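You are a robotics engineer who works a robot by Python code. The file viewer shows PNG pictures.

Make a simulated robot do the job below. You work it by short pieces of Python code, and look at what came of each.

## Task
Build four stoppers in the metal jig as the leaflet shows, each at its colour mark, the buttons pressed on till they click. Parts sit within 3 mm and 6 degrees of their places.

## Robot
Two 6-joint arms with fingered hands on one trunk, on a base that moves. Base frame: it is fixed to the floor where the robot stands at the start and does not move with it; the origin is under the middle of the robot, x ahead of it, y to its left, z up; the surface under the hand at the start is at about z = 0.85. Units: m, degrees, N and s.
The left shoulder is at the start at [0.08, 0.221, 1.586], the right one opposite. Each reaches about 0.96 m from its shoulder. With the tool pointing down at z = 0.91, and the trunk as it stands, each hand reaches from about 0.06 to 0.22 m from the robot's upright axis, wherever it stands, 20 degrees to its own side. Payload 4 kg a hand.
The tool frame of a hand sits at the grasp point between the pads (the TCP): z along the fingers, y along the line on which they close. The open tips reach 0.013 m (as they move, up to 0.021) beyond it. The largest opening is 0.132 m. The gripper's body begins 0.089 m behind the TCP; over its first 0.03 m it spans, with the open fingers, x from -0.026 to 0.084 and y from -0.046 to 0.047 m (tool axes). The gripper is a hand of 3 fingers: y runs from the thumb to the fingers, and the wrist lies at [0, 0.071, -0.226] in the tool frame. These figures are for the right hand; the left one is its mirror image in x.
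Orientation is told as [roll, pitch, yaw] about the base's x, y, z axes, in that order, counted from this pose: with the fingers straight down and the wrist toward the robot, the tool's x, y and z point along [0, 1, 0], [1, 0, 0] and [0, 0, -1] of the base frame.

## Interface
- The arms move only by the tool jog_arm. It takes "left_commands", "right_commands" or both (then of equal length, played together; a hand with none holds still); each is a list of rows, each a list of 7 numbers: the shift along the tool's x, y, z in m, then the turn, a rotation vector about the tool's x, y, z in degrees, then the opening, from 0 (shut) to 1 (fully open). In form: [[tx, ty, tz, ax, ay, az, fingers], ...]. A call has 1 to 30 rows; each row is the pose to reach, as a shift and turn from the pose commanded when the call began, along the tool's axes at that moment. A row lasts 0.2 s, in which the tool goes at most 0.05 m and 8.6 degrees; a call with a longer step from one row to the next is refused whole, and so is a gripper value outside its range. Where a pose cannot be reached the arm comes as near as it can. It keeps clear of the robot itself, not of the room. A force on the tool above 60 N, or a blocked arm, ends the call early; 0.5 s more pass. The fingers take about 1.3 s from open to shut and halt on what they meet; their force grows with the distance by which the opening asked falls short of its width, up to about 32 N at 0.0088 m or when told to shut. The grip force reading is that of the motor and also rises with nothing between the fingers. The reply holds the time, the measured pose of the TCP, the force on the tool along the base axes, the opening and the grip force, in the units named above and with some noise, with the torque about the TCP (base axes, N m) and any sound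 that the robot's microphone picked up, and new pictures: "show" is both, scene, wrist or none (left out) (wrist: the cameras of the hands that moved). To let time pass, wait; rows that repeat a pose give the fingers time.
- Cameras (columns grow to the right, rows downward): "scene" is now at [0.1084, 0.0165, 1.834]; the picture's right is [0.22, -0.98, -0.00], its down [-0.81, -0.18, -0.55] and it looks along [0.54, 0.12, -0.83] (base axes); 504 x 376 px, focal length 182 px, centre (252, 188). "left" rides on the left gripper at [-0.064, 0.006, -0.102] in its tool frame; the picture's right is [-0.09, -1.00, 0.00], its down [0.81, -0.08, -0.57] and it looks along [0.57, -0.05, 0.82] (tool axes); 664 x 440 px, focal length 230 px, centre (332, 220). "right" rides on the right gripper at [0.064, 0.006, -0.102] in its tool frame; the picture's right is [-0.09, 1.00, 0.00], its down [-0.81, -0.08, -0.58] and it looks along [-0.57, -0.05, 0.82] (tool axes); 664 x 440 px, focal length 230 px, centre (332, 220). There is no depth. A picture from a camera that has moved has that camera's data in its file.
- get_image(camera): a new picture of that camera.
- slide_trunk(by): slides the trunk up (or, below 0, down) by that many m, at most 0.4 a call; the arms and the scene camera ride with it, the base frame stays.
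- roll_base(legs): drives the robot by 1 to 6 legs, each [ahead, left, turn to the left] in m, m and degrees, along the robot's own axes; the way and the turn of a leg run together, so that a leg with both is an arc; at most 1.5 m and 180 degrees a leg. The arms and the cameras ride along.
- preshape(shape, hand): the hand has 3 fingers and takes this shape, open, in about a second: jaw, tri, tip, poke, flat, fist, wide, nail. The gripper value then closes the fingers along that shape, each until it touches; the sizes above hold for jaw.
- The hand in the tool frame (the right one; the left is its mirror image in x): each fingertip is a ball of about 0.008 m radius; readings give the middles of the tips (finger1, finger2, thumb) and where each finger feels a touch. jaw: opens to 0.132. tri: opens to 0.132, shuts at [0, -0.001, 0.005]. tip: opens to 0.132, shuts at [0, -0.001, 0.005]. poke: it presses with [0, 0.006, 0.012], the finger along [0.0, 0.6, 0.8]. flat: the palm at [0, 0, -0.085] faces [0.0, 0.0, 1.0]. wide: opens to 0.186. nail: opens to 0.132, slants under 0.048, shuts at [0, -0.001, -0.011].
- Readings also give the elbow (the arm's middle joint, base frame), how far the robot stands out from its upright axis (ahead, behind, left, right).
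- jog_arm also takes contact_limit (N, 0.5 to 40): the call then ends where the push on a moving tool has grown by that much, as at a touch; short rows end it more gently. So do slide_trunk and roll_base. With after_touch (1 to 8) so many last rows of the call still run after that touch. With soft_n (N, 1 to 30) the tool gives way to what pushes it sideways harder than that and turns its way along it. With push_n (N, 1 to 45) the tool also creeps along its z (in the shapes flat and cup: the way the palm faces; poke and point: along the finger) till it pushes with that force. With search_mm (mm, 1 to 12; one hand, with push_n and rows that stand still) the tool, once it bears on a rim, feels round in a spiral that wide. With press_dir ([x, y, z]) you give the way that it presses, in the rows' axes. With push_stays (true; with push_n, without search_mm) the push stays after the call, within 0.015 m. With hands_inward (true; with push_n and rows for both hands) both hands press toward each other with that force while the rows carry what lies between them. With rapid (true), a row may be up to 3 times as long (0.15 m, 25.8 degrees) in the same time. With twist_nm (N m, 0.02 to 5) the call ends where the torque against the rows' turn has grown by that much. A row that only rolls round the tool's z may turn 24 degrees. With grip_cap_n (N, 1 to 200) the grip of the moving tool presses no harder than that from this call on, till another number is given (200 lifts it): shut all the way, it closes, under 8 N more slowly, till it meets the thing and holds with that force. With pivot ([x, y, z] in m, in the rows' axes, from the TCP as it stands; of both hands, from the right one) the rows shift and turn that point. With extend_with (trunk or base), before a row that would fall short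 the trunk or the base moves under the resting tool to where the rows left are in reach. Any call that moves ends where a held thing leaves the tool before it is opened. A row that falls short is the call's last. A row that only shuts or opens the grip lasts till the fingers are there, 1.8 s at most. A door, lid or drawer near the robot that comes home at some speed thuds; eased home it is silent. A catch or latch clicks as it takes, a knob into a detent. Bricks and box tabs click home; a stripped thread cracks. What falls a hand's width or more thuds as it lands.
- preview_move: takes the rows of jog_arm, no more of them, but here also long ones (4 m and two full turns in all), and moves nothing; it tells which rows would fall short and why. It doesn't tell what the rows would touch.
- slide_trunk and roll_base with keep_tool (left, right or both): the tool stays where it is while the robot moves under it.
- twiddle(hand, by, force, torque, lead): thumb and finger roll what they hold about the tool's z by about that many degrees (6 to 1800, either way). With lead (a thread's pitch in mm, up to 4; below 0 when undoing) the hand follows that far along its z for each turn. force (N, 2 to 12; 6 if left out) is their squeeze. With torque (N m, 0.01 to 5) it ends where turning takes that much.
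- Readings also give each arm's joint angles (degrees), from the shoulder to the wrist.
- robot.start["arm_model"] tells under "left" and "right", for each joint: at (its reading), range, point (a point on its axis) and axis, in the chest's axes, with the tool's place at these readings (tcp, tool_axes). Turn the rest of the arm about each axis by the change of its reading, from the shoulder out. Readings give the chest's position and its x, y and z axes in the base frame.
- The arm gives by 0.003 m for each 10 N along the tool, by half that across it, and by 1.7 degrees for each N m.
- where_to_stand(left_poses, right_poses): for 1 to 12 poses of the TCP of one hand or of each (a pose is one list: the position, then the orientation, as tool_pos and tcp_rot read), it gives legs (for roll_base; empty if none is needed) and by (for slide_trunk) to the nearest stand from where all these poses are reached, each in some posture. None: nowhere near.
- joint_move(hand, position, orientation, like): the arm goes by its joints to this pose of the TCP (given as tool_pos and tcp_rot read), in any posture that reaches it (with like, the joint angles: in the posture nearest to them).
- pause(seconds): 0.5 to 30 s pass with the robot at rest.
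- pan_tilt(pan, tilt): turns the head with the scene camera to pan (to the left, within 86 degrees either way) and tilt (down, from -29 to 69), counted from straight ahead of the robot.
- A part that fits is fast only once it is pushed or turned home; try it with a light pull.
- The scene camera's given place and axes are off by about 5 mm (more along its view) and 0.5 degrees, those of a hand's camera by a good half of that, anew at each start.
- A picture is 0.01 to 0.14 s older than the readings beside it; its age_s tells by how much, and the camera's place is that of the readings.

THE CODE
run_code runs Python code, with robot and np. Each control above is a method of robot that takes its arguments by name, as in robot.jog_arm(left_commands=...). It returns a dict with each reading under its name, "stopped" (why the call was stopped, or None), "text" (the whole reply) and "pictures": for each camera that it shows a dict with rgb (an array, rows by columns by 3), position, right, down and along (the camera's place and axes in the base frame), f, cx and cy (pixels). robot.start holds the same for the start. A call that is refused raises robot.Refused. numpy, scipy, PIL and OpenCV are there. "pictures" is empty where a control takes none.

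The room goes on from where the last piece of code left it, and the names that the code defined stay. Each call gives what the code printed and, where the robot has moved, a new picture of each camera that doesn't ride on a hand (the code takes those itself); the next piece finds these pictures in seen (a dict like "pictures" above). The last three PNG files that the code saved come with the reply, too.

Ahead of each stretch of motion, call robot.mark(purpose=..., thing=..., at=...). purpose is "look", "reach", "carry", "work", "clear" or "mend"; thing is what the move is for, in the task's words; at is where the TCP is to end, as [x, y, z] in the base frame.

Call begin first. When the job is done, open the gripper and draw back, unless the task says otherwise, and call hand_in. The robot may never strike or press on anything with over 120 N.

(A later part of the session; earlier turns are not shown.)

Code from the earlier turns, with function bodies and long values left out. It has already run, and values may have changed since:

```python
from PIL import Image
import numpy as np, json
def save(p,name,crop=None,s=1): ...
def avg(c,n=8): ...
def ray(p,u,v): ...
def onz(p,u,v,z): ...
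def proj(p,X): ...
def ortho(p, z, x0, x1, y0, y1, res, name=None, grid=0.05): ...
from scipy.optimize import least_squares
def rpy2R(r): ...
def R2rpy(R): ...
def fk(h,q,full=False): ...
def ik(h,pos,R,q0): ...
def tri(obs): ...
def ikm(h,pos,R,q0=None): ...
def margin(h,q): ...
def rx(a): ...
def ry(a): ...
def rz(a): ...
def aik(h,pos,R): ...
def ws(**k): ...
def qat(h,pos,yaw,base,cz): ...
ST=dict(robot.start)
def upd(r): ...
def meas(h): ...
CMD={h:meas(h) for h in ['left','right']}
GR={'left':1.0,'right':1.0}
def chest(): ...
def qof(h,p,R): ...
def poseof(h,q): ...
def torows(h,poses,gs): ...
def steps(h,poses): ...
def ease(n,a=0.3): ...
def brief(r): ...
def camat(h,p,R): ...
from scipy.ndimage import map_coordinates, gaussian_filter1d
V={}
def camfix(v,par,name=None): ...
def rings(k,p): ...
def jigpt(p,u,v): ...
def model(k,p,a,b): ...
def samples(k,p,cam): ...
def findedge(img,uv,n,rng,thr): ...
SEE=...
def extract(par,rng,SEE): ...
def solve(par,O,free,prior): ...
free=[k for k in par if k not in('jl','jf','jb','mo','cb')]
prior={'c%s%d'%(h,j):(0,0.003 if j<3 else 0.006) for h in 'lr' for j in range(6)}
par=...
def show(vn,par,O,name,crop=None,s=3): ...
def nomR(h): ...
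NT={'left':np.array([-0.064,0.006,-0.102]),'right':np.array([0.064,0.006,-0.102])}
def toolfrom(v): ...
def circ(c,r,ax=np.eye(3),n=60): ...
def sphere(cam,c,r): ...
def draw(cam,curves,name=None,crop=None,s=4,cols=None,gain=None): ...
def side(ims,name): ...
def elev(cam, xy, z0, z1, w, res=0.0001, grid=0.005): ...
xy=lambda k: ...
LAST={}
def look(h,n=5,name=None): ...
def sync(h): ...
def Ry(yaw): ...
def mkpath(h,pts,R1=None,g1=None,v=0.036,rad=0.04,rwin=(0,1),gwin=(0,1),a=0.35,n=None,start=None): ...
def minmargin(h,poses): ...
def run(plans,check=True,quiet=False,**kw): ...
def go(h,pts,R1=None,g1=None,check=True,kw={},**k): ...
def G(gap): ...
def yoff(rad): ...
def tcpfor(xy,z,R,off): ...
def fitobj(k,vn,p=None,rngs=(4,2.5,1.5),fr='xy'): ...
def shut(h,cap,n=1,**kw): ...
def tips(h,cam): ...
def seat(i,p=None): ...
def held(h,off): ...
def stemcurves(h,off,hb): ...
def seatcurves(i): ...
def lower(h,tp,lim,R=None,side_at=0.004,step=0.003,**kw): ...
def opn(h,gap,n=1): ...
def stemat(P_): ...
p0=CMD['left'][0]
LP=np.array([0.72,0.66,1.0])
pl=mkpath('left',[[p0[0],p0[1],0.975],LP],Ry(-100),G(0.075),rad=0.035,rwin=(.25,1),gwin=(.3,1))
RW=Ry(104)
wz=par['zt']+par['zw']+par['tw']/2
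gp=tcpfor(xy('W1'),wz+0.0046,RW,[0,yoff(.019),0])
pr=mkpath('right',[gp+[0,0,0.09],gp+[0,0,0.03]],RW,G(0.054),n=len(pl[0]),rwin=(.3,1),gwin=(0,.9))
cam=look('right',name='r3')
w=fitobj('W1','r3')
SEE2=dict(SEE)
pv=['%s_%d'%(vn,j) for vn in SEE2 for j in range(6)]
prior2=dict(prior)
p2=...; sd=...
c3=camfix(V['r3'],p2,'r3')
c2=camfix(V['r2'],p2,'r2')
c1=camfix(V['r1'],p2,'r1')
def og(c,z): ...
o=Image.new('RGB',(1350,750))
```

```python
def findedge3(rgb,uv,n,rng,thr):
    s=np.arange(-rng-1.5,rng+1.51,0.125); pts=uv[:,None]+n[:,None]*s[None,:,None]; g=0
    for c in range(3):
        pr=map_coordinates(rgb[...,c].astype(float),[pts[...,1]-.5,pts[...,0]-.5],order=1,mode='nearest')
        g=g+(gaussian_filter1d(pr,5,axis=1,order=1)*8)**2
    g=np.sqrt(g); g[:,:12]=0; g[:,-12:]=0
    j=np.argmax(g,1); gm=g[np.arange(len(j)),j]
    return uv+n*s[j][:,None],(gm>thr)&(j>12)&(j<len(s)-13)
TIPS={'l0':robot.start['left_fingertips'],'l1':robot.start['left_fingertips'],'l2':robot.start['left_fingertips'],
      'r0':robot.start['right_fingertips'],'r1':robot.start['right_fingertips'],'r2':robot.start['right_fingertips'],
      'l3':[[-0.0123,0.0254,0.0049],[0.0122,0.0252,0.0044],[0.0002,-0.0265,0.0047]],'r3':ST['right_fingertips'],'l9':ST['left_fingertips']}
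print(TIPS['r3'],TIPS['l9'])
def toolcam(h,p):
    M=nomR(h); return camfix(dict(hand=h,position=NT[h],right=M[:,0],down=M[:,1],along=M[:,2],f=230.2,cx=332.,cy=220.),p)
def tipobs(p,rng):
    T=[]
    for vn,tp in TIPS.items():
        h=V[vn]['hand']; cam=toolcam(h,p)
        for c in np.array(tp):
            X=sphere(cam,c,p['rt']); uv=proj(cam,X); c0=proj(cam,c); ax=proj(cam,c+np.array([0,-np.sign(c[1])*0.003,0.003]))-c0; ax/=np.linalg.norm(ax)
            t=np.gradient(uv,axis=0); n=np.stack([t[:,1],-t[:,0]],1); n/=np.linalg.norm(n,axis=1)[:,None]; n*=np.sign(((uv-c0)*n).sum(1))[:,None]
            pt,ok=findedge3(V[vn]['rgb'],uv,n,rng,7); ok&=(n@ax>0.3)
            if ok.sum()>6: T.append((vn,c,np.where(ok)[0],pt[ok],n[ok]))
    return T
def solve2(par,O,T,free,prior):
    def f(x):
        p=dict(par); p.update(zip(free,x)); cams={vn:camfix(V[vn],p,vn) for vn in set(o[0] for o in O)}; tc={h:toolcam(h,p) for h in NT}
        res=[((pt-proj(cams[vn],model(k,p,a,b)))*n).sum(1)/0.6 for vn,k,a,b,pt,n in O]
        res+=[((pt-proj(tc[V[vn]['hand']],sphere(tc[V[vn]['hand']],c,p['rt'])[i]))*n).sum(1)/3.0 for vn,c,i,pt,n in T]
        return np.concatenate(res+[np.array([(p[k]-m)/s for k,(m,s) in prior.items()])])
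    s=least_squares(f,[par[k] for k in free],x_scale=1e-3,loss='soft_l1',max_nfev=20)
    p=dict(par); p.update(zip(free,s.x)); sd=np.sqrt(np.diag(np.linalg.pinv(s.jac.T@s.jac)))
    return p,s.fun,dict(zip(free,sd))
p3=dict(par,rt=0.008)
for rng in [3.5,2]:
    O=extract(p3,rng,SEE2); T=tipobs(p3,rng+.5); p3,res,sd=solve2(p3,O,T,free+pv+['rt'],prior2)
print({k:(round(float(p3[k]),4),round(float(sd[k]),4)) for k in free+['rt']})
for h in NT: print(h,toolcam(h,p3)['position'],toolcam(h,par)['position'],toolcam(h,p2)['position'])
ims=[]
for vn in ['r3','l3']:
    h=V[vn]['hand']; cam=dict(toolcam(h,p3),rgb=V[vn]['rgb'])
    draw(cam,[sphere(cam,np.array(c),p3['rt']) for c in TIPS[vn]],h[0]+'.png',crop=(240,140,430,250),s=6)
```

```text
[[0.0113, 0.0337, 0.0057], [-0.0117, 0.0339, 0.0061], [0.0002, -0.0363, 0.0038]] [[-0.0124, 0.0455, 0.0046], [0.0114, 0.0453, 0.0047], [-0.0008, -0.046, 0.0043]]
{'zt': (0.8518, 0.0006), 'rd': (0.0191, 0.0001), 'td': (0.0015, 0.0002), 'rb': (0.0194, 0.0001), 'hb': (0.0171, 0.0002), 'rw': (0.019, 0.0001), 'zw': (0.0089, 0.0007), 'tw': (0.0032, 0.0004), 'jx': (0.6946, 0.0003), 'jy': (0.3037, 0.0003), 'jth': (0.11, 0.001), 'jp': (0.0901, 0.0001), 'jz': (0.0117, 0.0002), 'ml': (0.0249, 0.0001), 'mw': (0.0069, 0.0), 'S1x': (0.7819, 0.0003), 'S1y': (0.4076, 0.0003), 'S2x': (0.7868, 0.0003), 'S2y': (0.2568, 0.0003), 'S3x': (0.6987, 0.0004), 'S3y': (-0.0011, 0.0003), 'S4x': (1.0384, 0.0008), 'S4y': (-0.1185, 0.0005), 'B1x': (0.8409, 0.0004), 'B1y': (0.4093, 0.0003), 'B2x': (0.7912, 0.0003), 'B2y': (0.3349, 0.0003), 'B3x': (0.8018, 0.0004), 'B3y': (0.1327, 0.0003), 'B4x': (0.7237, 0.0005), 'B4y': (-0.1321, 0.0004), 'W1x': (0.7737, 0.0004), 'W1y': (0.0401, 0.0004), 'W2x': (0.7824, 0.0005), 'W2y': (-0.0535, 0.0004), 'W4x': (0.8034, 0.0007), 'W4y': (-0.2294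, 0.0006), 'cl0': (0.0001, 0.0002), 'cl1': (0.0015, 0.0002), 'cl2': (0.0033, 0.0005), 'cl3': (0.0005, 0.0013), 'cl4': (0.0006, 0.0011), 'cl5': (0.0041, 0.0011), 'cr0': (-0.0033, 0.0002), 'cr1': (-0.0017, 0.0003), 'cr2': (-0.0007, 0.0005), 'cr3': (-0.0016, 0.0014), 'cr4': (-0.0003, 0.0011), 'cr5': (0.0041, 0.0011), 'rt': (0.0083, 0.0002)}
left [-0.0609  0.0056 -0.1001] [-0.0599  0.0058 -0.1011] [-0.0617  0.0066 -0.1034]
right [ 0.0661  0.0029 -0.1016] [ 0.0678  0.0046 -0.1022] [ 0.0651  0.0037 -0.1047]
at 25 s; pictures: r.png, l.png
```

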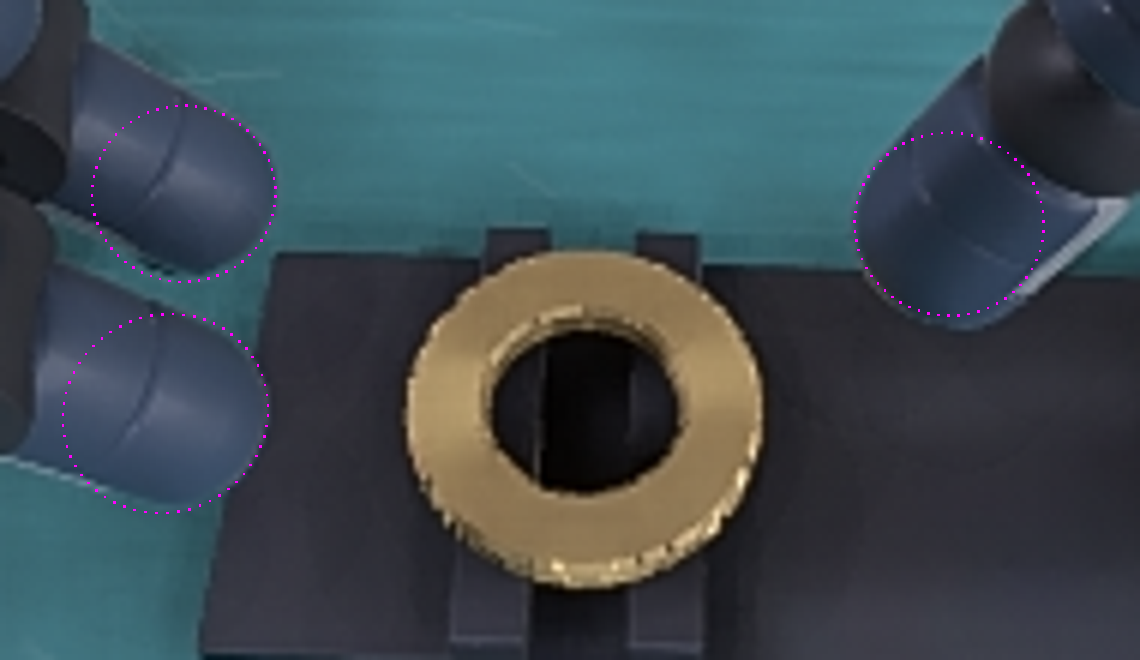

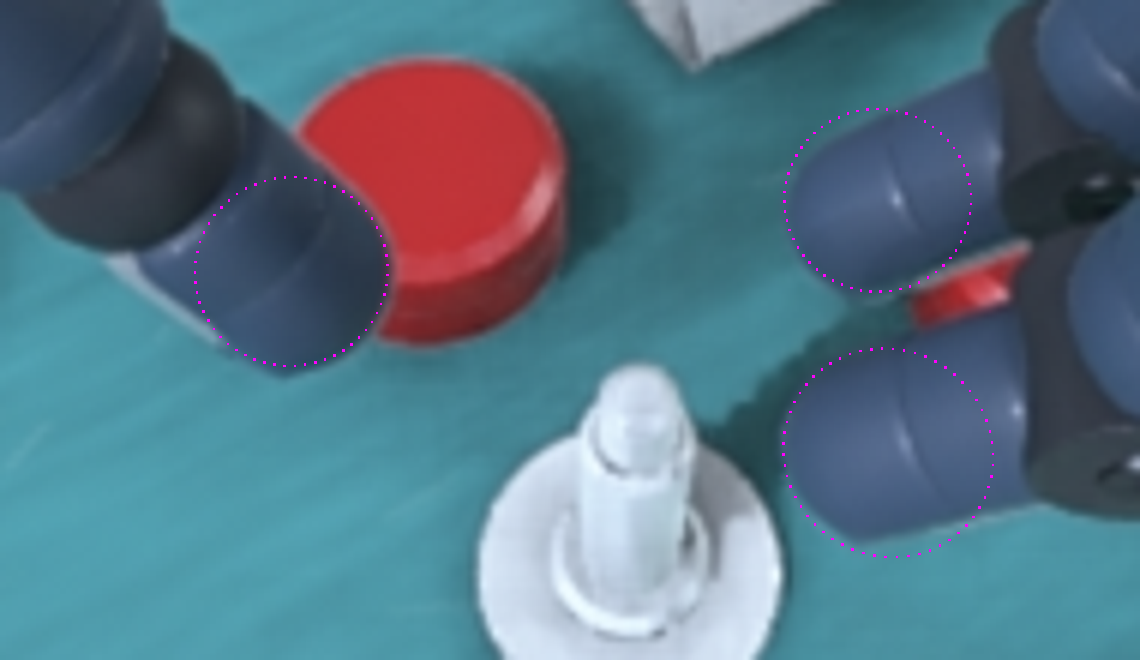

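```python
par=dict(p3)
for k in list(par):
    if '_' in k: par.pop(k)
print([seat(i) for i in range(4)])
w=fitobj('W1','r3')[0]; print(w)
wz=par['zt']+par['zw']+par['tw']/2
gp=tcpfor(w,wz+0.0053,RW,[0,yoff(.019)-0.0005,0]); print(gp)
p0=CMD['right'][0]
r=go('right',[[gp[0],gp[1],p0[2]-0.012],gp],RW,G(0.048),v=0.009,rad=0.01,kw=dict(contact_limit=4))
cam=look('right',name='r4')
w4=fitobj('W1','r4'); print(w4, CMD['right'][1].T@(np.r_[w4[0],wz]-CMD['right'][0]), ST['right_fingertips'])
draw(cam,[circ([*w4[0],par['zt']+par['zw']+par['tw']],par['rw'])]+tips('right',cam),'r.png',crop=(230,140,434,280),s=5)
```

```text
[array([0.6797, 0.4381, 0.8635]), array([0.6896, 0.3485, 0.8635]), array([0.6995, 0.2589, 0.8635]), array([0.7094, 0.1693, 0.8635])]
[0.7734 0.0398]
[0.7735 0.0394 0.8676]
right rows 5 at [0.7753 0.0373 0.8685] [  0.1   -0.18 104.09] off mm [ 1.8 -2.1  0.8] F [-0.7, 0.2, 1.8] gap 0.049 grip 0.1
  t 26.4 stopped: None chest z 1.4779 ['right_touch: [[0.0107, 0.0329, 0.0146], [-0.0112, 0.0335, 0.015], -]']
(array([0.7728, 0.0395]), 48, 0.44169005002930295) [0.0019 0.0027 0.0061] [[0.0118, 0.0332, 0.0062], [-0.0119, 0.032, 0.0062], [-0.0006, -0.0328, 0.0035]]
at 26 s; pictures: scene, r.png
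```

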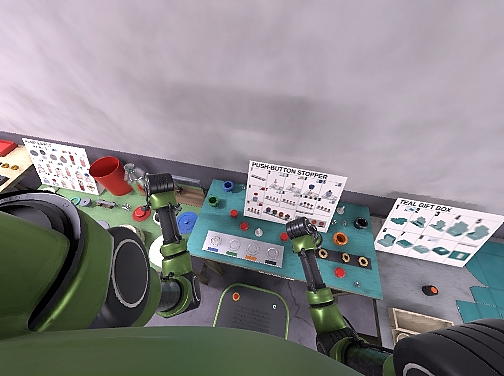

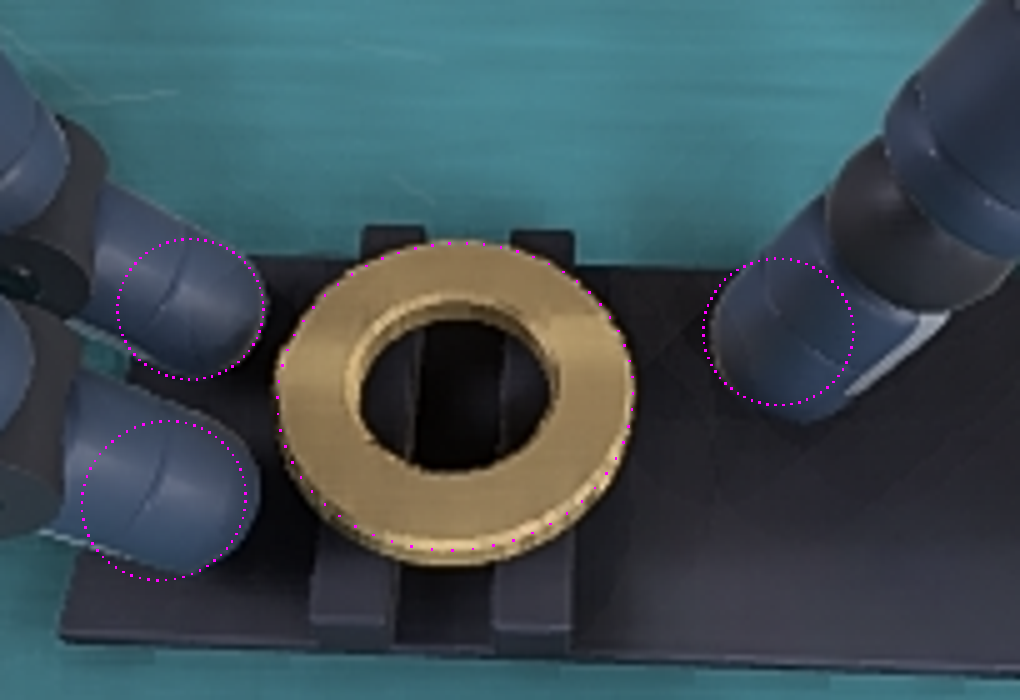

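```python
print('left drift',sync('left')[0])
def shift_shut(h,d,cap):
    d=[float(x) for x in d]
    r=upd(robot.jog_arm(**{h+'_commands':[d+[0,0,0,GR[h]],d+[0,0,0,0.0]]},grip_cap_n=cap)); GR[h]=0.0; p,R=sync(h)
    print('shut',p,'gap',r[h+'_finger_gap'],'grip',r[h+'_grip_force'],'F',r[h+'_wrist_force'],'tips',r[h+'_fingertips'],r['stopped'],r.get(h+'_touch'))
    return r
r=shift_shut('right',[0.0015,0.0018,-0.0006],8)
cam=look('right',name='r5')
w5=fitobj('W1','r5'); print(w5, CMD['right'][1].T@(np.r_[w5[0],wz]-CMD['right'][0]))
draw(cam,[circ([*w5[0],par['zt']+par['zw']+par['tw']],par['rw'])]+tips('right',cam),'r.png',crop=(230,140,434,280),s=5)
```

```text
left drift [0.7194 0.6598 0.9992]
shut [0.7737 0.0384 0.8678] gap 0.0307 grip 8.0 F [-0.5, 1.0, 2.0] tips [[0.0122, 0.0229, 0.0056], [-0.0123, 0.0219, 0.0051], [0.0001, -0.0255, 0.0037]] None [[0.0094, 0.0187, 0.008], [-0.0087, 0.017, 0.0059], [0.0013, -0.0181, 0.0045]]
(array([0.7745, 0.0373]), 42, 0.32845420390728947) [-0.0004 -0.0013  0.0054]
at 28 s; pictures: scene, r.png
```

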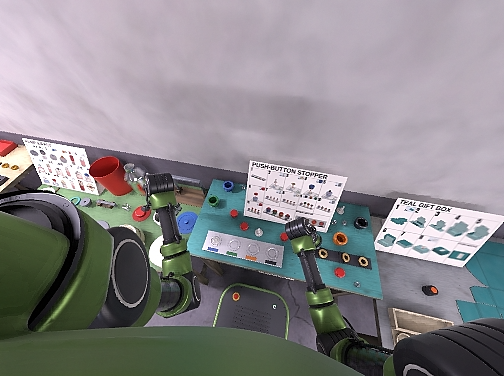

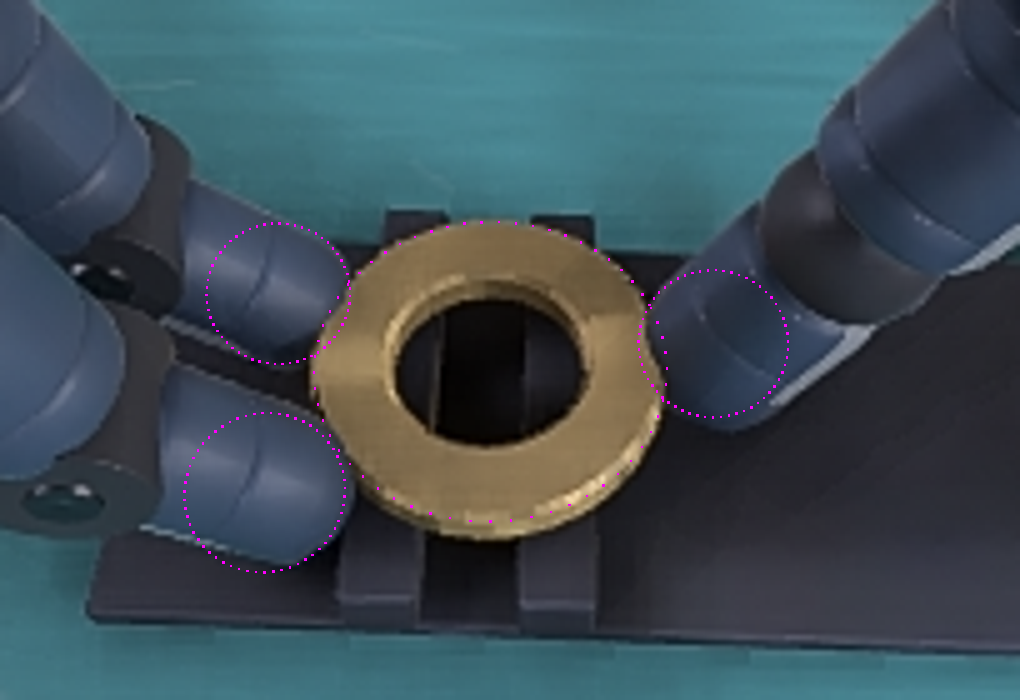

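```python
offw=np.array([-0.0004,-0.0012,0.0055])
S=seat(0); RB=Ry(195)
hp=tcpfor(S,S[2]+0.05+0.011,RB,offw); p0=CMD['right'][0]
robot.mark(purpose='carry',thing='washer onto the stem in the blue seat',at=[hp[0],hp[1],0.883])
pr=mkpath('right',[[p0[0],p0[1],0.945],[hp[0],hp[1],0.952],hp],RB,v=0.034,rad=0.03,rwin=(.05,.93))
print(minmargin('right',pr[0]))
r=run({'right':pr})
cam=look('right',name='r6')
def washcurves(h,off): 
    p,R=CMD[h]; return [circ(held(h,off+[0,0,-0.002]),0.0185,R),circ(held(h,off+[0,0,-0.002]),0.0112,R)]
draw(cam,washcurves('right',offw)+stemat(S)+seatcurves(0),'r.png',crop=(230,100,434,280),s=5,cols=[(255,0,255)]*2+[(0,255,0)]*2+[(255,0,0)]*2)
print(r['right_elbow'],r['right_joint angles'],r['right_fingertips'])
```

```text
[12 10  9  9  8  9 10 11 12 14 16 19 21 25 28 31 33 34 36 36]
right rows 20 at [0.6813 0.4371 0.9306] [   0.29   -0.07 -165.33] off mm [ 2.6 -0.3  0.5] F [0.7, 0.0, 0.4] gap 0.0301 grip 8.0
  t 32.5 stopped: None chest z 1.4782 ['right_touch: [[0.0087, 0.0177, 0.0053], [-0.0091, 0.0171, 0.0044], [0.0018, -0.018, 0.0041]]']
[0.5195, 0.0891, 1.127] [-67.9, 16.5, 0.0, 84.7, -34.3, -80.0, -121.2] [[0.0122, 0.0229, 0.0056], [-0.0123, 0.0219, 0.0051], [0.0, -0.0247, 0.004]]
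at 32 s; pictures: scene, r.png
```

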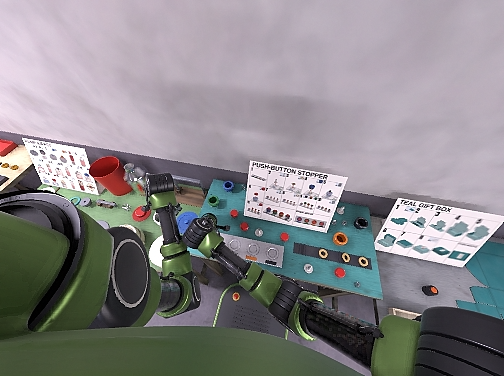

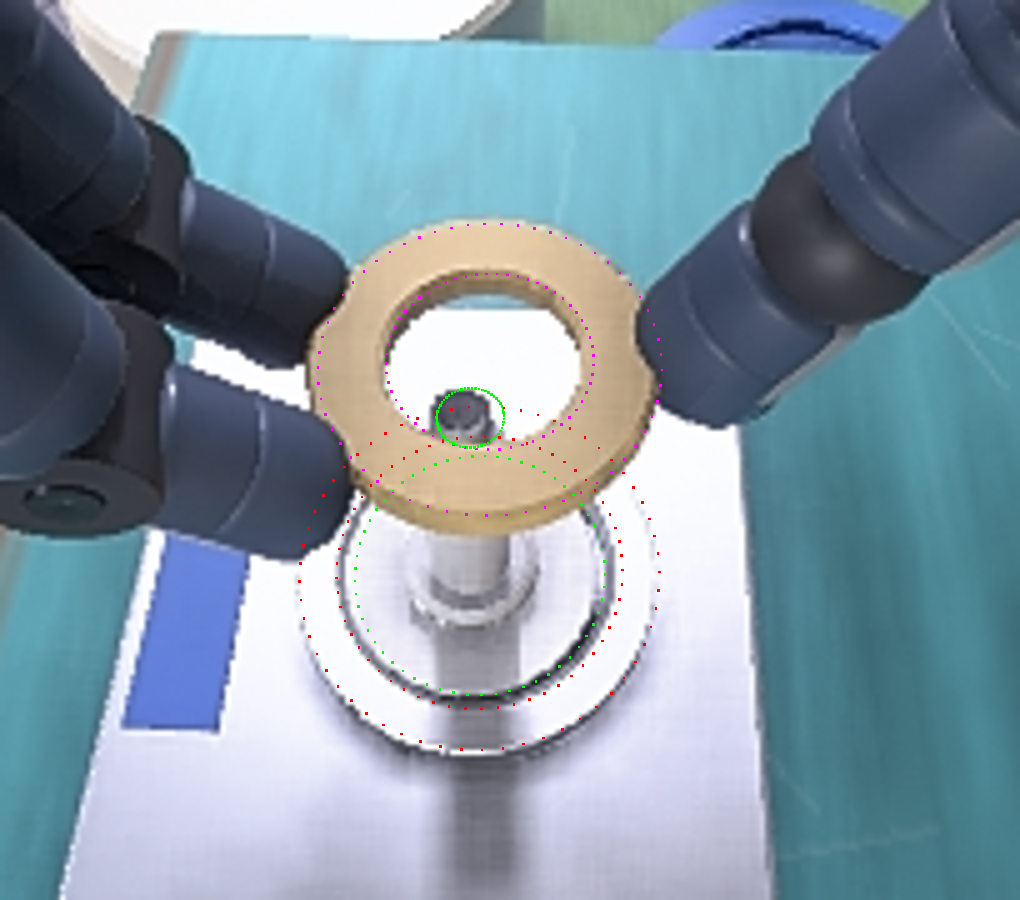

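```python
def fitc(cam,items,c0,ax=np.eye(3),rngs=(3,2,1.2),thr=7,mask=None,ret=False):
    # items: (radius, offset along ax[:,2], angle from, angle to, [polarity weights]); angles from the side facing the camera
    c=np.array(c0,float); d=ax.T@(cam['position']-c); a0=np.arctan2(d[1],d[0])
    for rng in rngs:
        A=[];b=[];PT=[]
        for it in items:
            rr,dz,t0,t1=it[:4]; t=a0+np.radians(np.arange(t0,t1+.1,5.))
            f=lambda t,c: c+dz*ax[:,2]+rr*(np.outer(np.cos(t),ax[:,0])+np.outer(np.sin(t),ax[:,1]))
            uv=proj(cam,f(t,c)); tt=proj(cam,f(t+.01,c))-uv; n=np.stack([tt[:,1],-tt[:,0]],1); n/=np.linalg.norm(n,axis=1)[:,None]
            n*=np.sign(((uv-proj(cam,c+dz*ax[:,2]))*n).sum(1))[:,None]
            pt,ok=findedge(cam['rgb'].astype(float)@np.array(it[4],float),uv,n,rng,thr) if len(it)>4 else findedge3(cam['rgb'],uv,n,rng,thr)
            J=np.stack([((proj(cam,f(t,c+ax[:,j]*1e-4))-uv)*n).sum(1)/1e-4 for j in range(2)],1)
            A.append(J[ok]); b.append(((pt-uv)*n).sum(1)[ok]); PT.append(pt[ok])
        A=np.concatenate(A); b=np.concatenate(b); w=np.ones(len(b)); x=np.zeros(2)
        for _ in range(12):
            x=np.linalg.lstsq(A*w[:,None],b*w,rcond=None)[0]; e=b-A@x; w=1/np.sqrt(1+(e/0.4)**2)
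        c=c+ax[:,:2]@x
    return (c,len(b),round(float(np.median(abs(e))),2))
def intool(h,X): return CMD[h][1].T@(np.array(X)-CMD[h][0])
YB=[1,0,-1]
def fitwasher(h,cam,off):
    R=CMD[h][1]
    c,n,e=fitc(cam,[(0.019,-0.0012,130,230,YB),(0.019,0.0015,-45,45,YB),(0.0106,0.002,120,240,[-1,0,1]),(0.0108,-0.0015,-60,60,[-1,0,1])],held(h,off),R)
    return intool(h,c),n,e
print(fitwasher('right',cam,offw))
print(fitc(cam,[(0.027,0.004,-100,100)],S),fitc(cam,[(0.0191,0.0028,-100,100,[1,1,1])],S),S)
offw=fitwasher('right',cam,offw)[0]
st=fitc(cam,[(0.0191,0.0028,-100,100,[1,1,1])],S)[0]
st=(st+S)/2
hp=tcpfor(st,S[2]+0.018,RB,offw); p0=CMD['right'][0]; print(hp,hp-p0)
r=go('right',[[hp[0],hp[1],p0[2]-0.008],hp],RB,v=0.012,rad=0.004)
cam=look('right',name='r7')
print(fitwasher('right',cam,offw), fitc(cam,[(0.027,0.004,-70,70)],S), fitc(cam,[(0.004,0.0485,95,265)],S),held('right',offw))
draw(cam,washcurves('right',offw)+stemat(S)+seatcurves(0),'r.png',crop=(230,100,434,300),s=5,cols=[(255,0,255)]*2+[(0,255,0)]*2+[(255,0,0)]*2)
```

```text
(array([-0.0011, -0.0008,  0.0055]), 77, 0.3)
(array([0.6789, 0.4375, 0.8635]), 36, 0.19) (array([0.6785, 0.4378, 0.8635]), 38, 0.13) [0.6797 0.4381 0.8635]
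[0.6786 0.4366 0.887 ] [-0.0027 -0.0005 -0.0435]
right rows 5 at [0.6773 0.4402 0.8867] [  -0.18   -0.29 -164.76] off mm [-1.4  3.6 -0.3] F [-0.5, 0.7, -0.1] gap 0.0307 grip 8.5
  t 34.1 stopped: None chest z 1.4782 ['right_touch: [[0.0079, 0.0172, 0.0048], [-0.0084, 0.0156, 0.0055], [0.0009, -0.0181, 0.0048]]']
(array([-0.0005, -0.0012,  0.0055]), 56, 0.51) (array([0.6778, 0.439 , 0.8635]), 26, 0.16) (array([0.679 , 0.4359, 0.8635]), 22, 0.46) [0.6777 0.4415 0.8812]
at 34 s; pictures: scene, r.png
```

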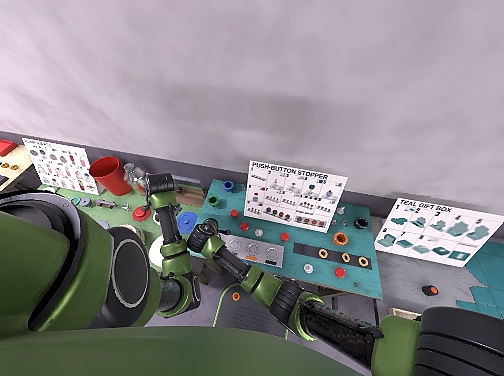

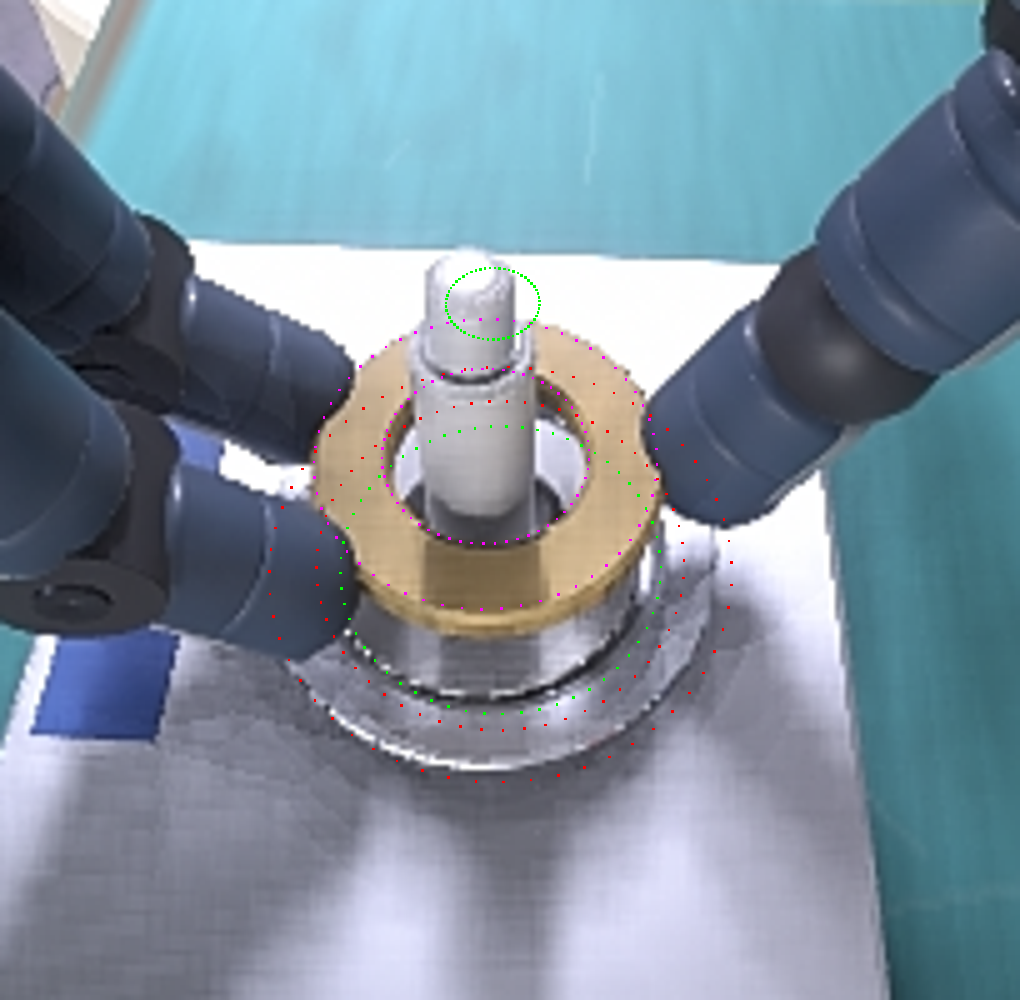

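```python
c0=np.array([0.6778,0.4392,S[2]])
f1=fitc(cam,[(0.027,0.004,-70,70)],c0); f2=fitc(cam,[(0.0191,0.0028,-55,55,[1,1,1])],c0); f3=fitc(cam,[(0.004,0.0485,70,290)],c0)
print(f1,f2,f3)
wc=held('right',np.array([-0.0008,-0.0008,0.0055])); print(wc)
d=f2[0]-wc; d[2]=0; print(d)
draw(cam,washcurves('right',np.array([-0.0008,-0.0008,0.0055]))+[circ(f2[0]+[0,0,z],rr) for rr,z in [(0.0191,0.0028),(0.004,0.0495),(0.006,0.04),(0.006,0.006)]],'r.png',crop=(270,130,400,260),s=8,cols=[(255,0,255)]*2+[(0,255,0)]*4)
```

```text
(array([0.6778, 0.4391, 0.8635]), 25, 0.28) (array([0.6771, 0.4394, 0.8635]), 22, 0.23) (array([0.6772, 0.4404, 0.8635]), 42, 0.18)
[0.6778 0.4412 0.8812]
[-0.0007 -0.0018  0.    ]
at 34 s; pictures: r.png
```

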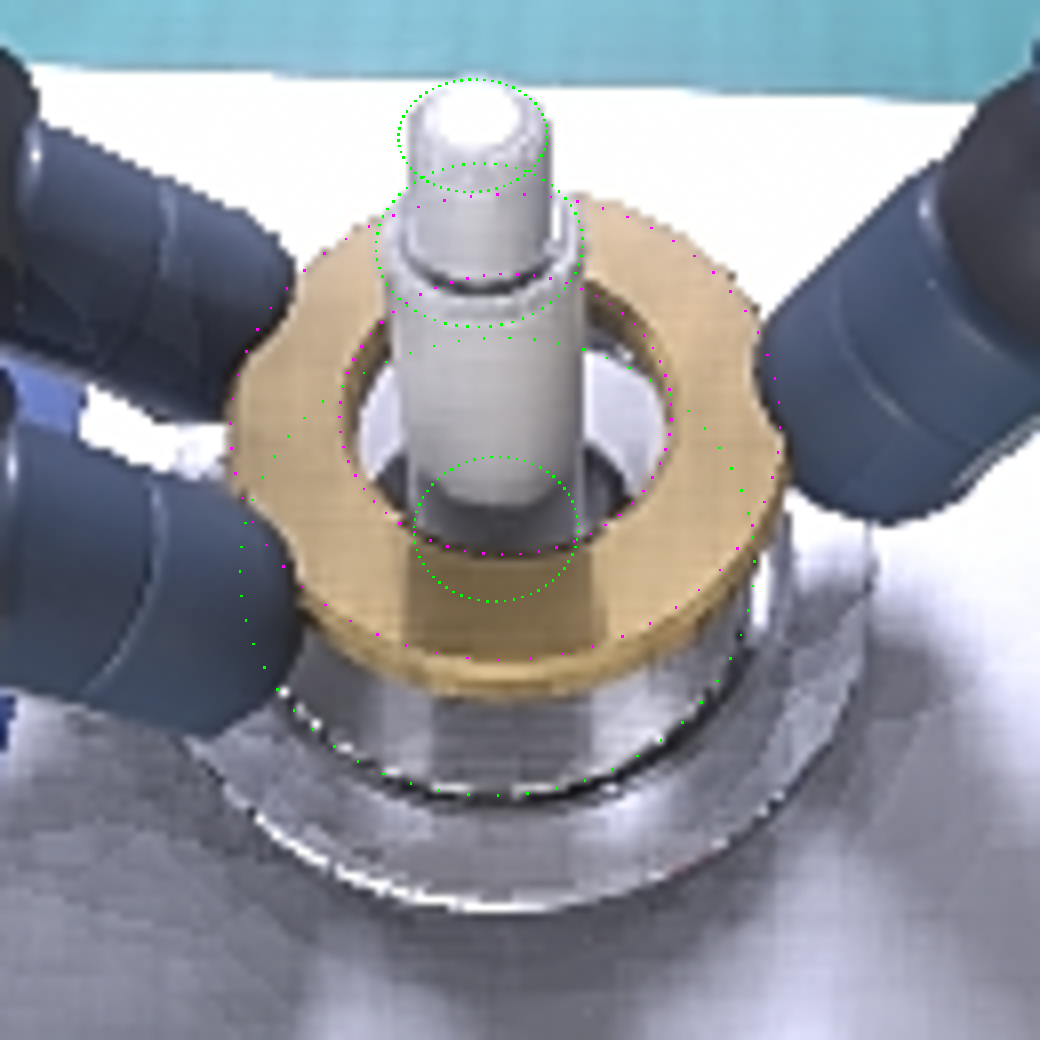

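```python
offw=np.array([-0.0008,-0.0008,0.0055])
p0=CMD['right'][0]
r=lower('right',p0+[-0.0004,-0.0016,-0.004],2.5,side_at=0.002,step=0.002)
cam=look('right',name='r8')
c0=held('right',offw); c0[2]=S[2]
f1=fitc(cam,[(0.027,0.004,-60,60)],c0); f2=fitc(cam,[(0.0191,0.0028,-45,45,[1,1,1])],c0); f3=fitc(cam,[(0.0039,0.0493,70,290)],c0)
print(f1,f2,f3,held('right',offw),fitwasher('right',cam,offw))
draw(cam,washcurves('right',offw)+[circ(f2[0]+[0,0,z],rr) for rr,z in [(0.0191,0.0028),(0.004,0.0495),(0.006,0.04),(0.006,0.006)]],'r.png',crop=(270,130,400,270),s=7,cols=[(255,0,255)]*2+[(0,255,0)]*4)
```

```text
right rows 3 at [0.6754 0.4361 0.8825] [  -0.16   -0.17 -164.78] off mm [-1.5 -2.5 -0.2] F [1.4, -0.5, 1.9] gap 0.0311 grip 8.4
  t 35.0 stopped: None chest z 1.4782 ['right_touch: [[0.008, 0.0174, 0.0071], [-0.0082, 0.0161, 0.0051], [0.0005, -0.0179, 0.0038]]']
(array([0.6773, 0.4376, 0.8635]), 22, 0.2) (array([0.6768, 0.438 , 0.8635]), 18, 0.16) (array([0.6767, 0.4394, 0.8635]), 40, 0.19) [0.676  0.4371 0.877 ] (array([-0.0007, -0.0012,  0.0055]), 55, 0.47)
at 35 s; pictures: scene, r.png
```

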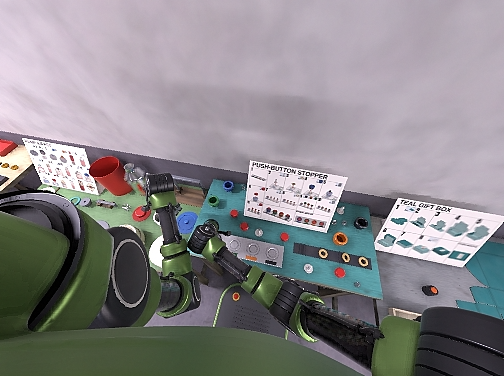

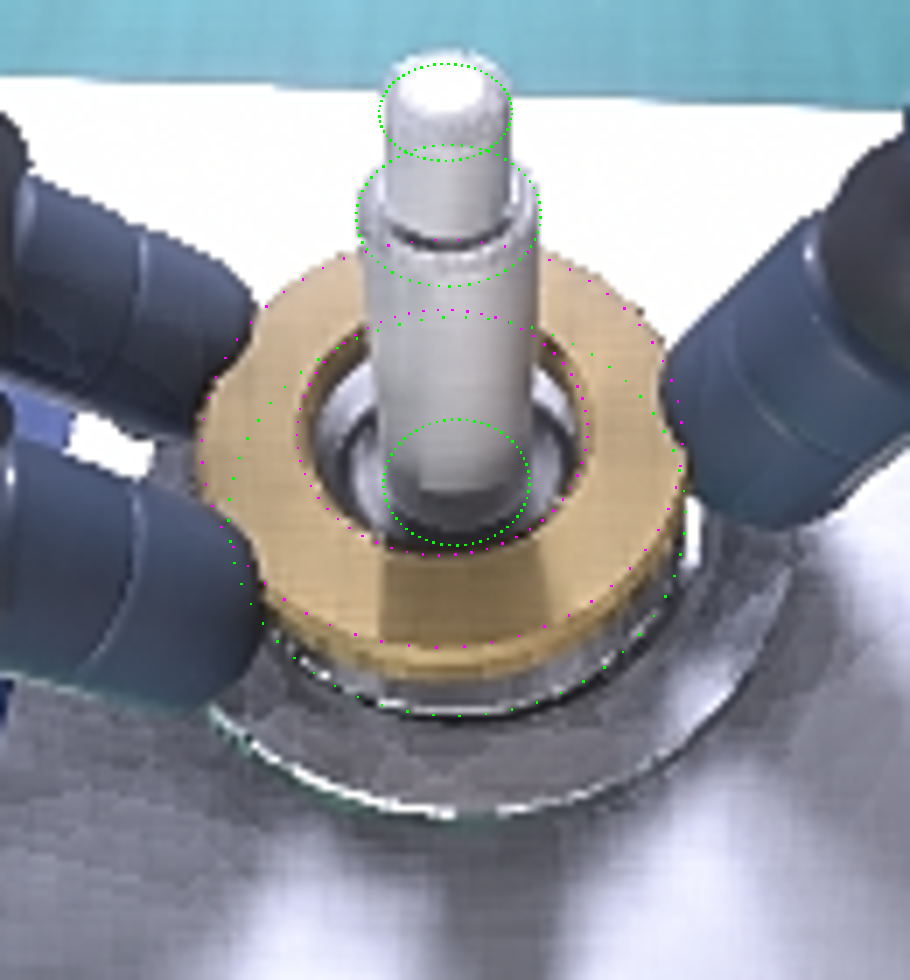

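```python
robot.mark(purpose='clear',thing='washer on the stem in the blue seat',at=[0.76,0.0,0.98])
r=opn('right',0.052)
cam=look('right',name='r9')
c0=f2[0]
f1=fitc(cam,[(0.027,0.004,-60,60)],c0); print(f1)
draw(cam,[circ(f1[0]+[0,0,z],rr) for rr,z in [(0.0185,0.007),(0.0112,0.007),(0.004,0.0495)]],'r.png',crop=(270,120,400,270),s=7,cols=[(255,0,255)]*2+[(0,255,0)]*4)
```

```text
open [0.6753 0.4362 0.8821] gap 0.0524 F [-1.0, -0.3, -0.9] None []
(array([0.6776, 0.4378, 0.8635]), 25, 0.19)
at 36 s; pictures: scene, r.png
```

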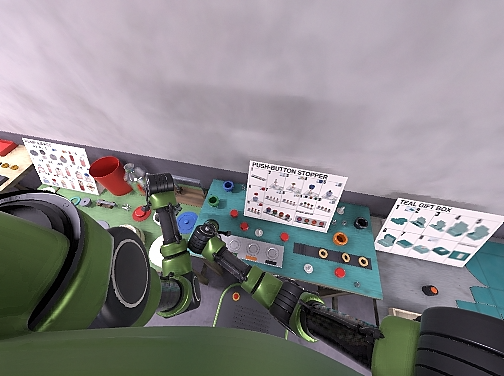

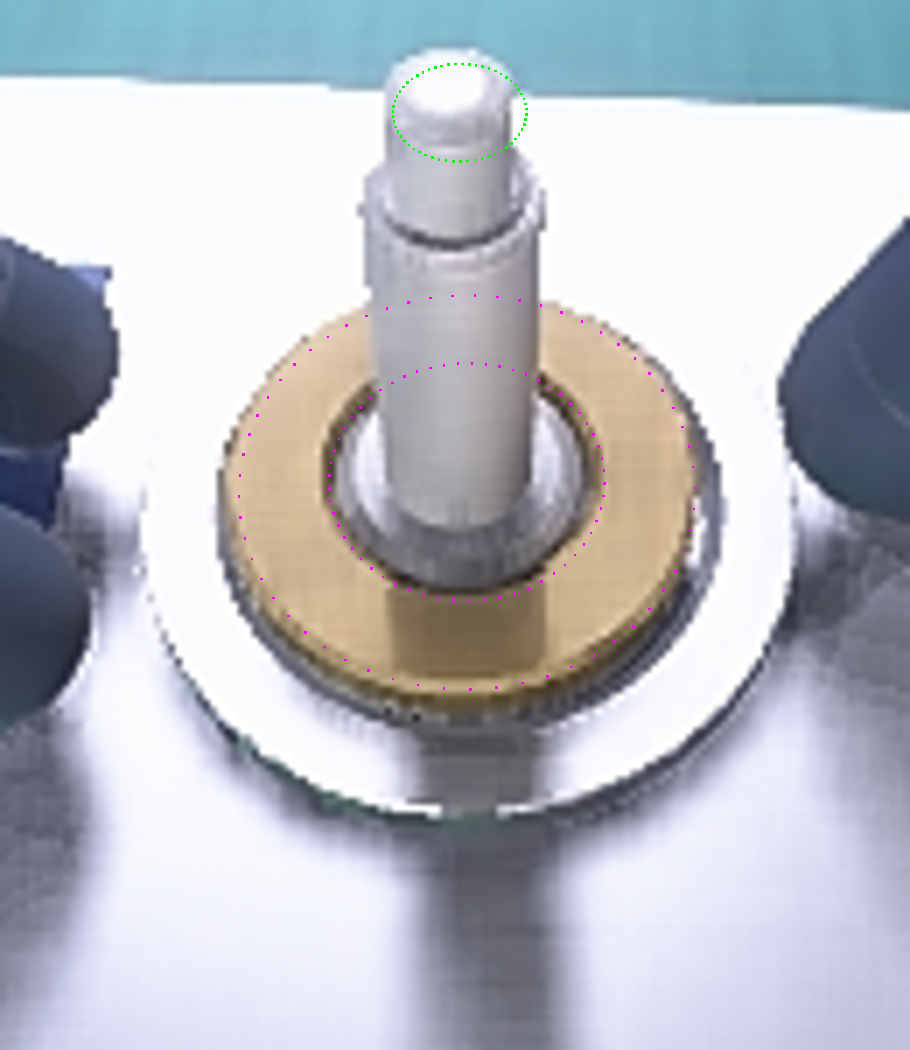

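```python
HS=dict(blue=(0.980,0.495),green=(0.865,0.535),orange=(0.8685,-0.117),black=(0.9825,-0.211))
p0=CMD['right'][0]; sync('left')
RS3=Ry(135); g3=tcpfor(xy('S3'),0.955,RS3,[0,0.003,0])
pr=mkpath('right',[[p0[0],p0[1],0.965],[0.72,0.2,0.975],g3],RS3,G(0.036),rad=0.04,rwin=(.15,1),gwin=(.3,1))
RH=Ry(-128); hp=tcpfor(HS['blue'],par['zt']+0.040,RH,[0,0.0005,0])
pl=mkpath('left',[hp+[-0.01,0.005,0.10],hp+[0,0,0.035]],RH,G(0.076),n=len(pr[0])-4,rad=0.04)
pl=([CMD['left']]*4+pl[0],[GR['left']]*4+pl[1])
print(minmargin('left',pl[0]),minmargin('right',pr[0]),steps('left',pl[0]))
robot.mark(purpose='reach',thing='blue housing',at=hp.tolist())
r=run({'left':pl,'right':pr})
cam=look('left',name='l10'); look('right',name='r10')
side([elev(camfix(V['l9'],par),HS['blue'],0.835,0.915,0.035),elev(camfix(V['r2'],par),HS['green'],0.835,0.915,0.035)],'s.png')
def houscurves(c): return [circ(np.r_[c[:2],par['zt']+0.0415],rr) for rr in (0.0215,0.027)]
draw(cam,houscurves(np.array(HS['blue']))+tips('left',cam),'l.png',crop=(180,80,484,300),s=4)
```

```text
[27 27 27 27 27 28 28 27 27 27 28 28 29 30 31 34 38 41 42 42] [39 39 38 35 31 27 25 23 21 19 18 18 18 18 18 16 15 15 15 14] (np.float64(0.02947868167269198), np.float64(2.379109901641505))
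left rows 20 at [0.9808 0.494  0.9285] [  -0.03    0.15 -128.06] off mm [ 0.5 -1.4  1.7] F [0.2, 0.2, -0.8] gap 0.0749 grip 0.1
right rows 20 at [ 0.7    -0.0041  0.9546] [ -0.08  -0.2  134.99] off mm [-0.8 -1.  -0.4] F [-0.6, 0.2, 0.1] gap 0.0345 grip 0.1
  t 40.8 stopped: None chest z 1.4782 []
at 41 s; pictures: scene, s.png, l.png
```

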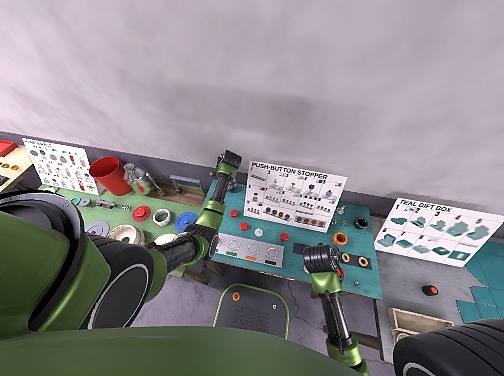

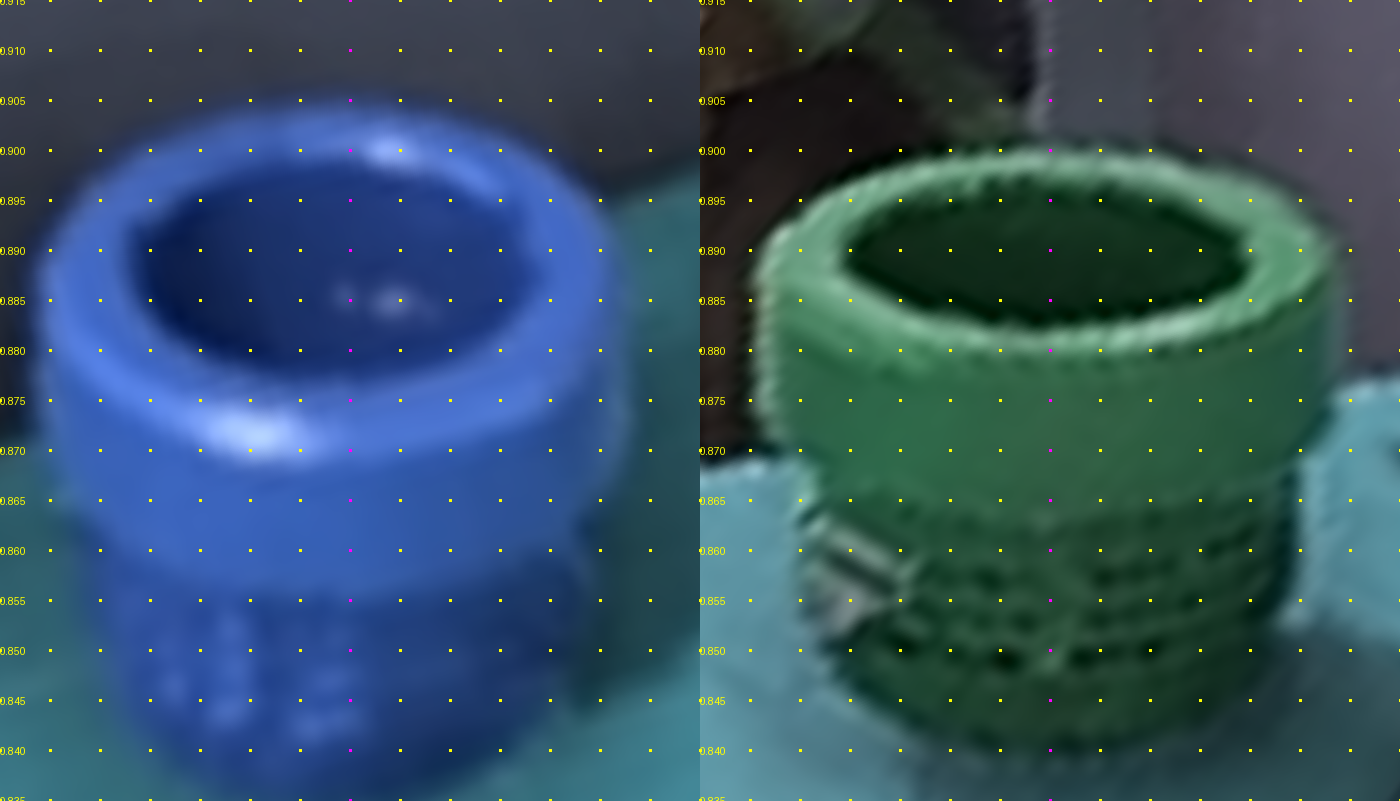

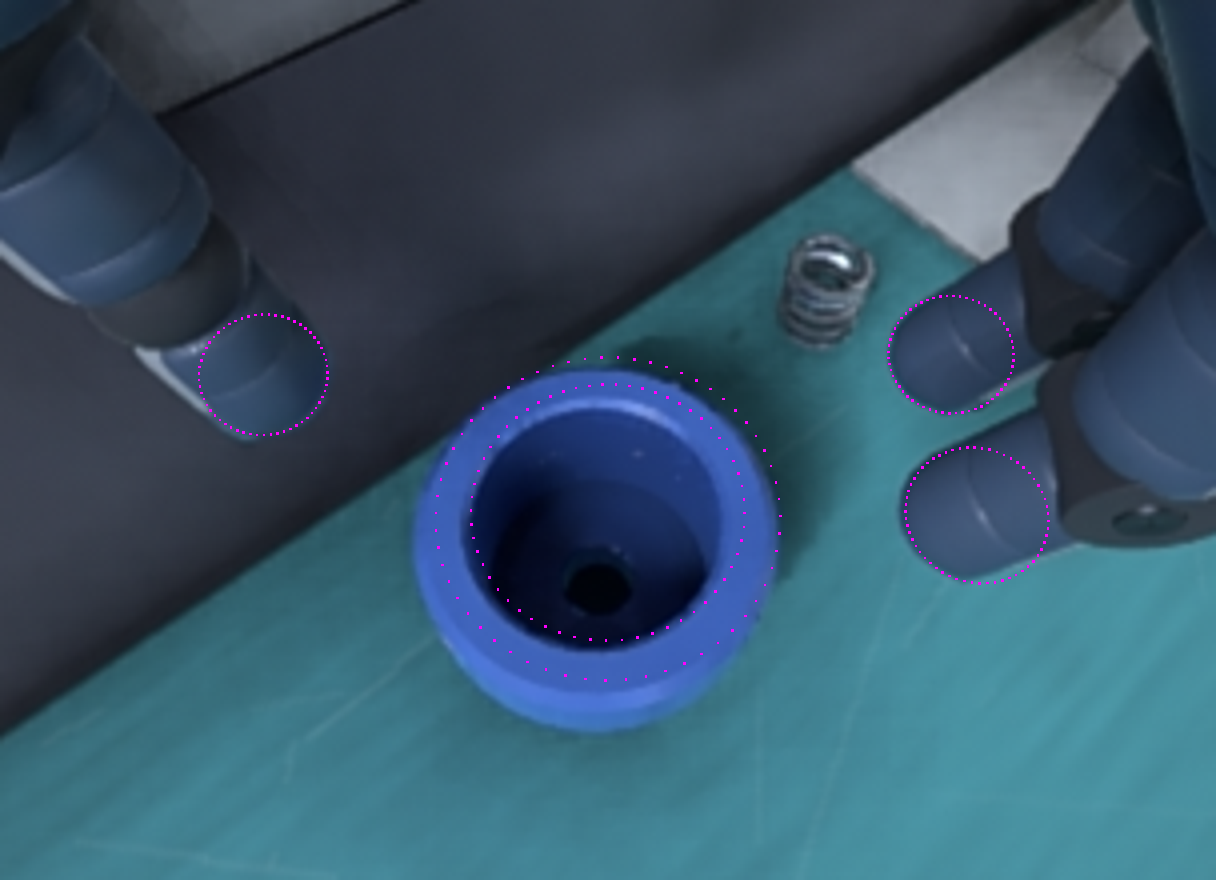

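```python
for z in [0.036,0.038,0.040]:
    print(z,[fitc(camfix(V[vn],par),[(0.0205,z,0,355)],[0.979,0.496,par['zt']],rngs=(3,2,1.2))[0][:2] for vn in ['l1','l9','l10']],
      [fitc(camfix(V[vn],par),[(0.0205,z,0,355)],[0.865,0.535,par['zt']],rngs=(3,2,1.2))[0][:2] for vn in ['l0','l1','l2','l9']])
hc=fitc(cam,[(0.0205,0.038,0,355)],[0.979,0.496,par['zt']])
print(hc)
def hcurves(c,R=np.eye(3),sg=1): return [circ(np.array(c)+sg*R[:,2]*z,rr,R) for rr,z in ((0.0205,0.038),(0.029,0.036),(0.029,0.022),(0.0065,0.008))]
draw(cam,hcurves(hc[0]),'l.png',s=7)
ims=[elev(camfix(V[vn],par),(1.008,0.4165),0.838,0.89,0.018) for vn in ['l2','l3','l10']]
side(ims,'s.png')
```

```text
0.036 [array([0.9826, 0.4967]), array([0.982, 0.496]), array([0.9805, 0.4972])] [array([0.8672, 0.5388]), array([0.8665, 0.5358]), array([0.8669, 0.5377]), array([0.8663, 0.5349])]
0.038 [array([0.9811, 0.4962]), array([0.9791, 0.4976]), array([0.98  , 0.4978])] [array([0.8662, 0.5363]), array([0.8657, 0.5352]), array([0.8657, 0.5369]), array([0.8646, 0.5359])]
0.04 [array([0.9798, 0.4956]), array([0.9768, 0.4984]), array([0.9786, 0.4982])] [array([0.8652, 0.5338]), array([0.8649, 0.5345]), array([0.8646, 0.5359]), array([0.8631, 0.5366])]
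(array([0.98  , 0.4978, 0.8518]), 70, 0.25)
at 41 s; pictures: l.png, s.png
```

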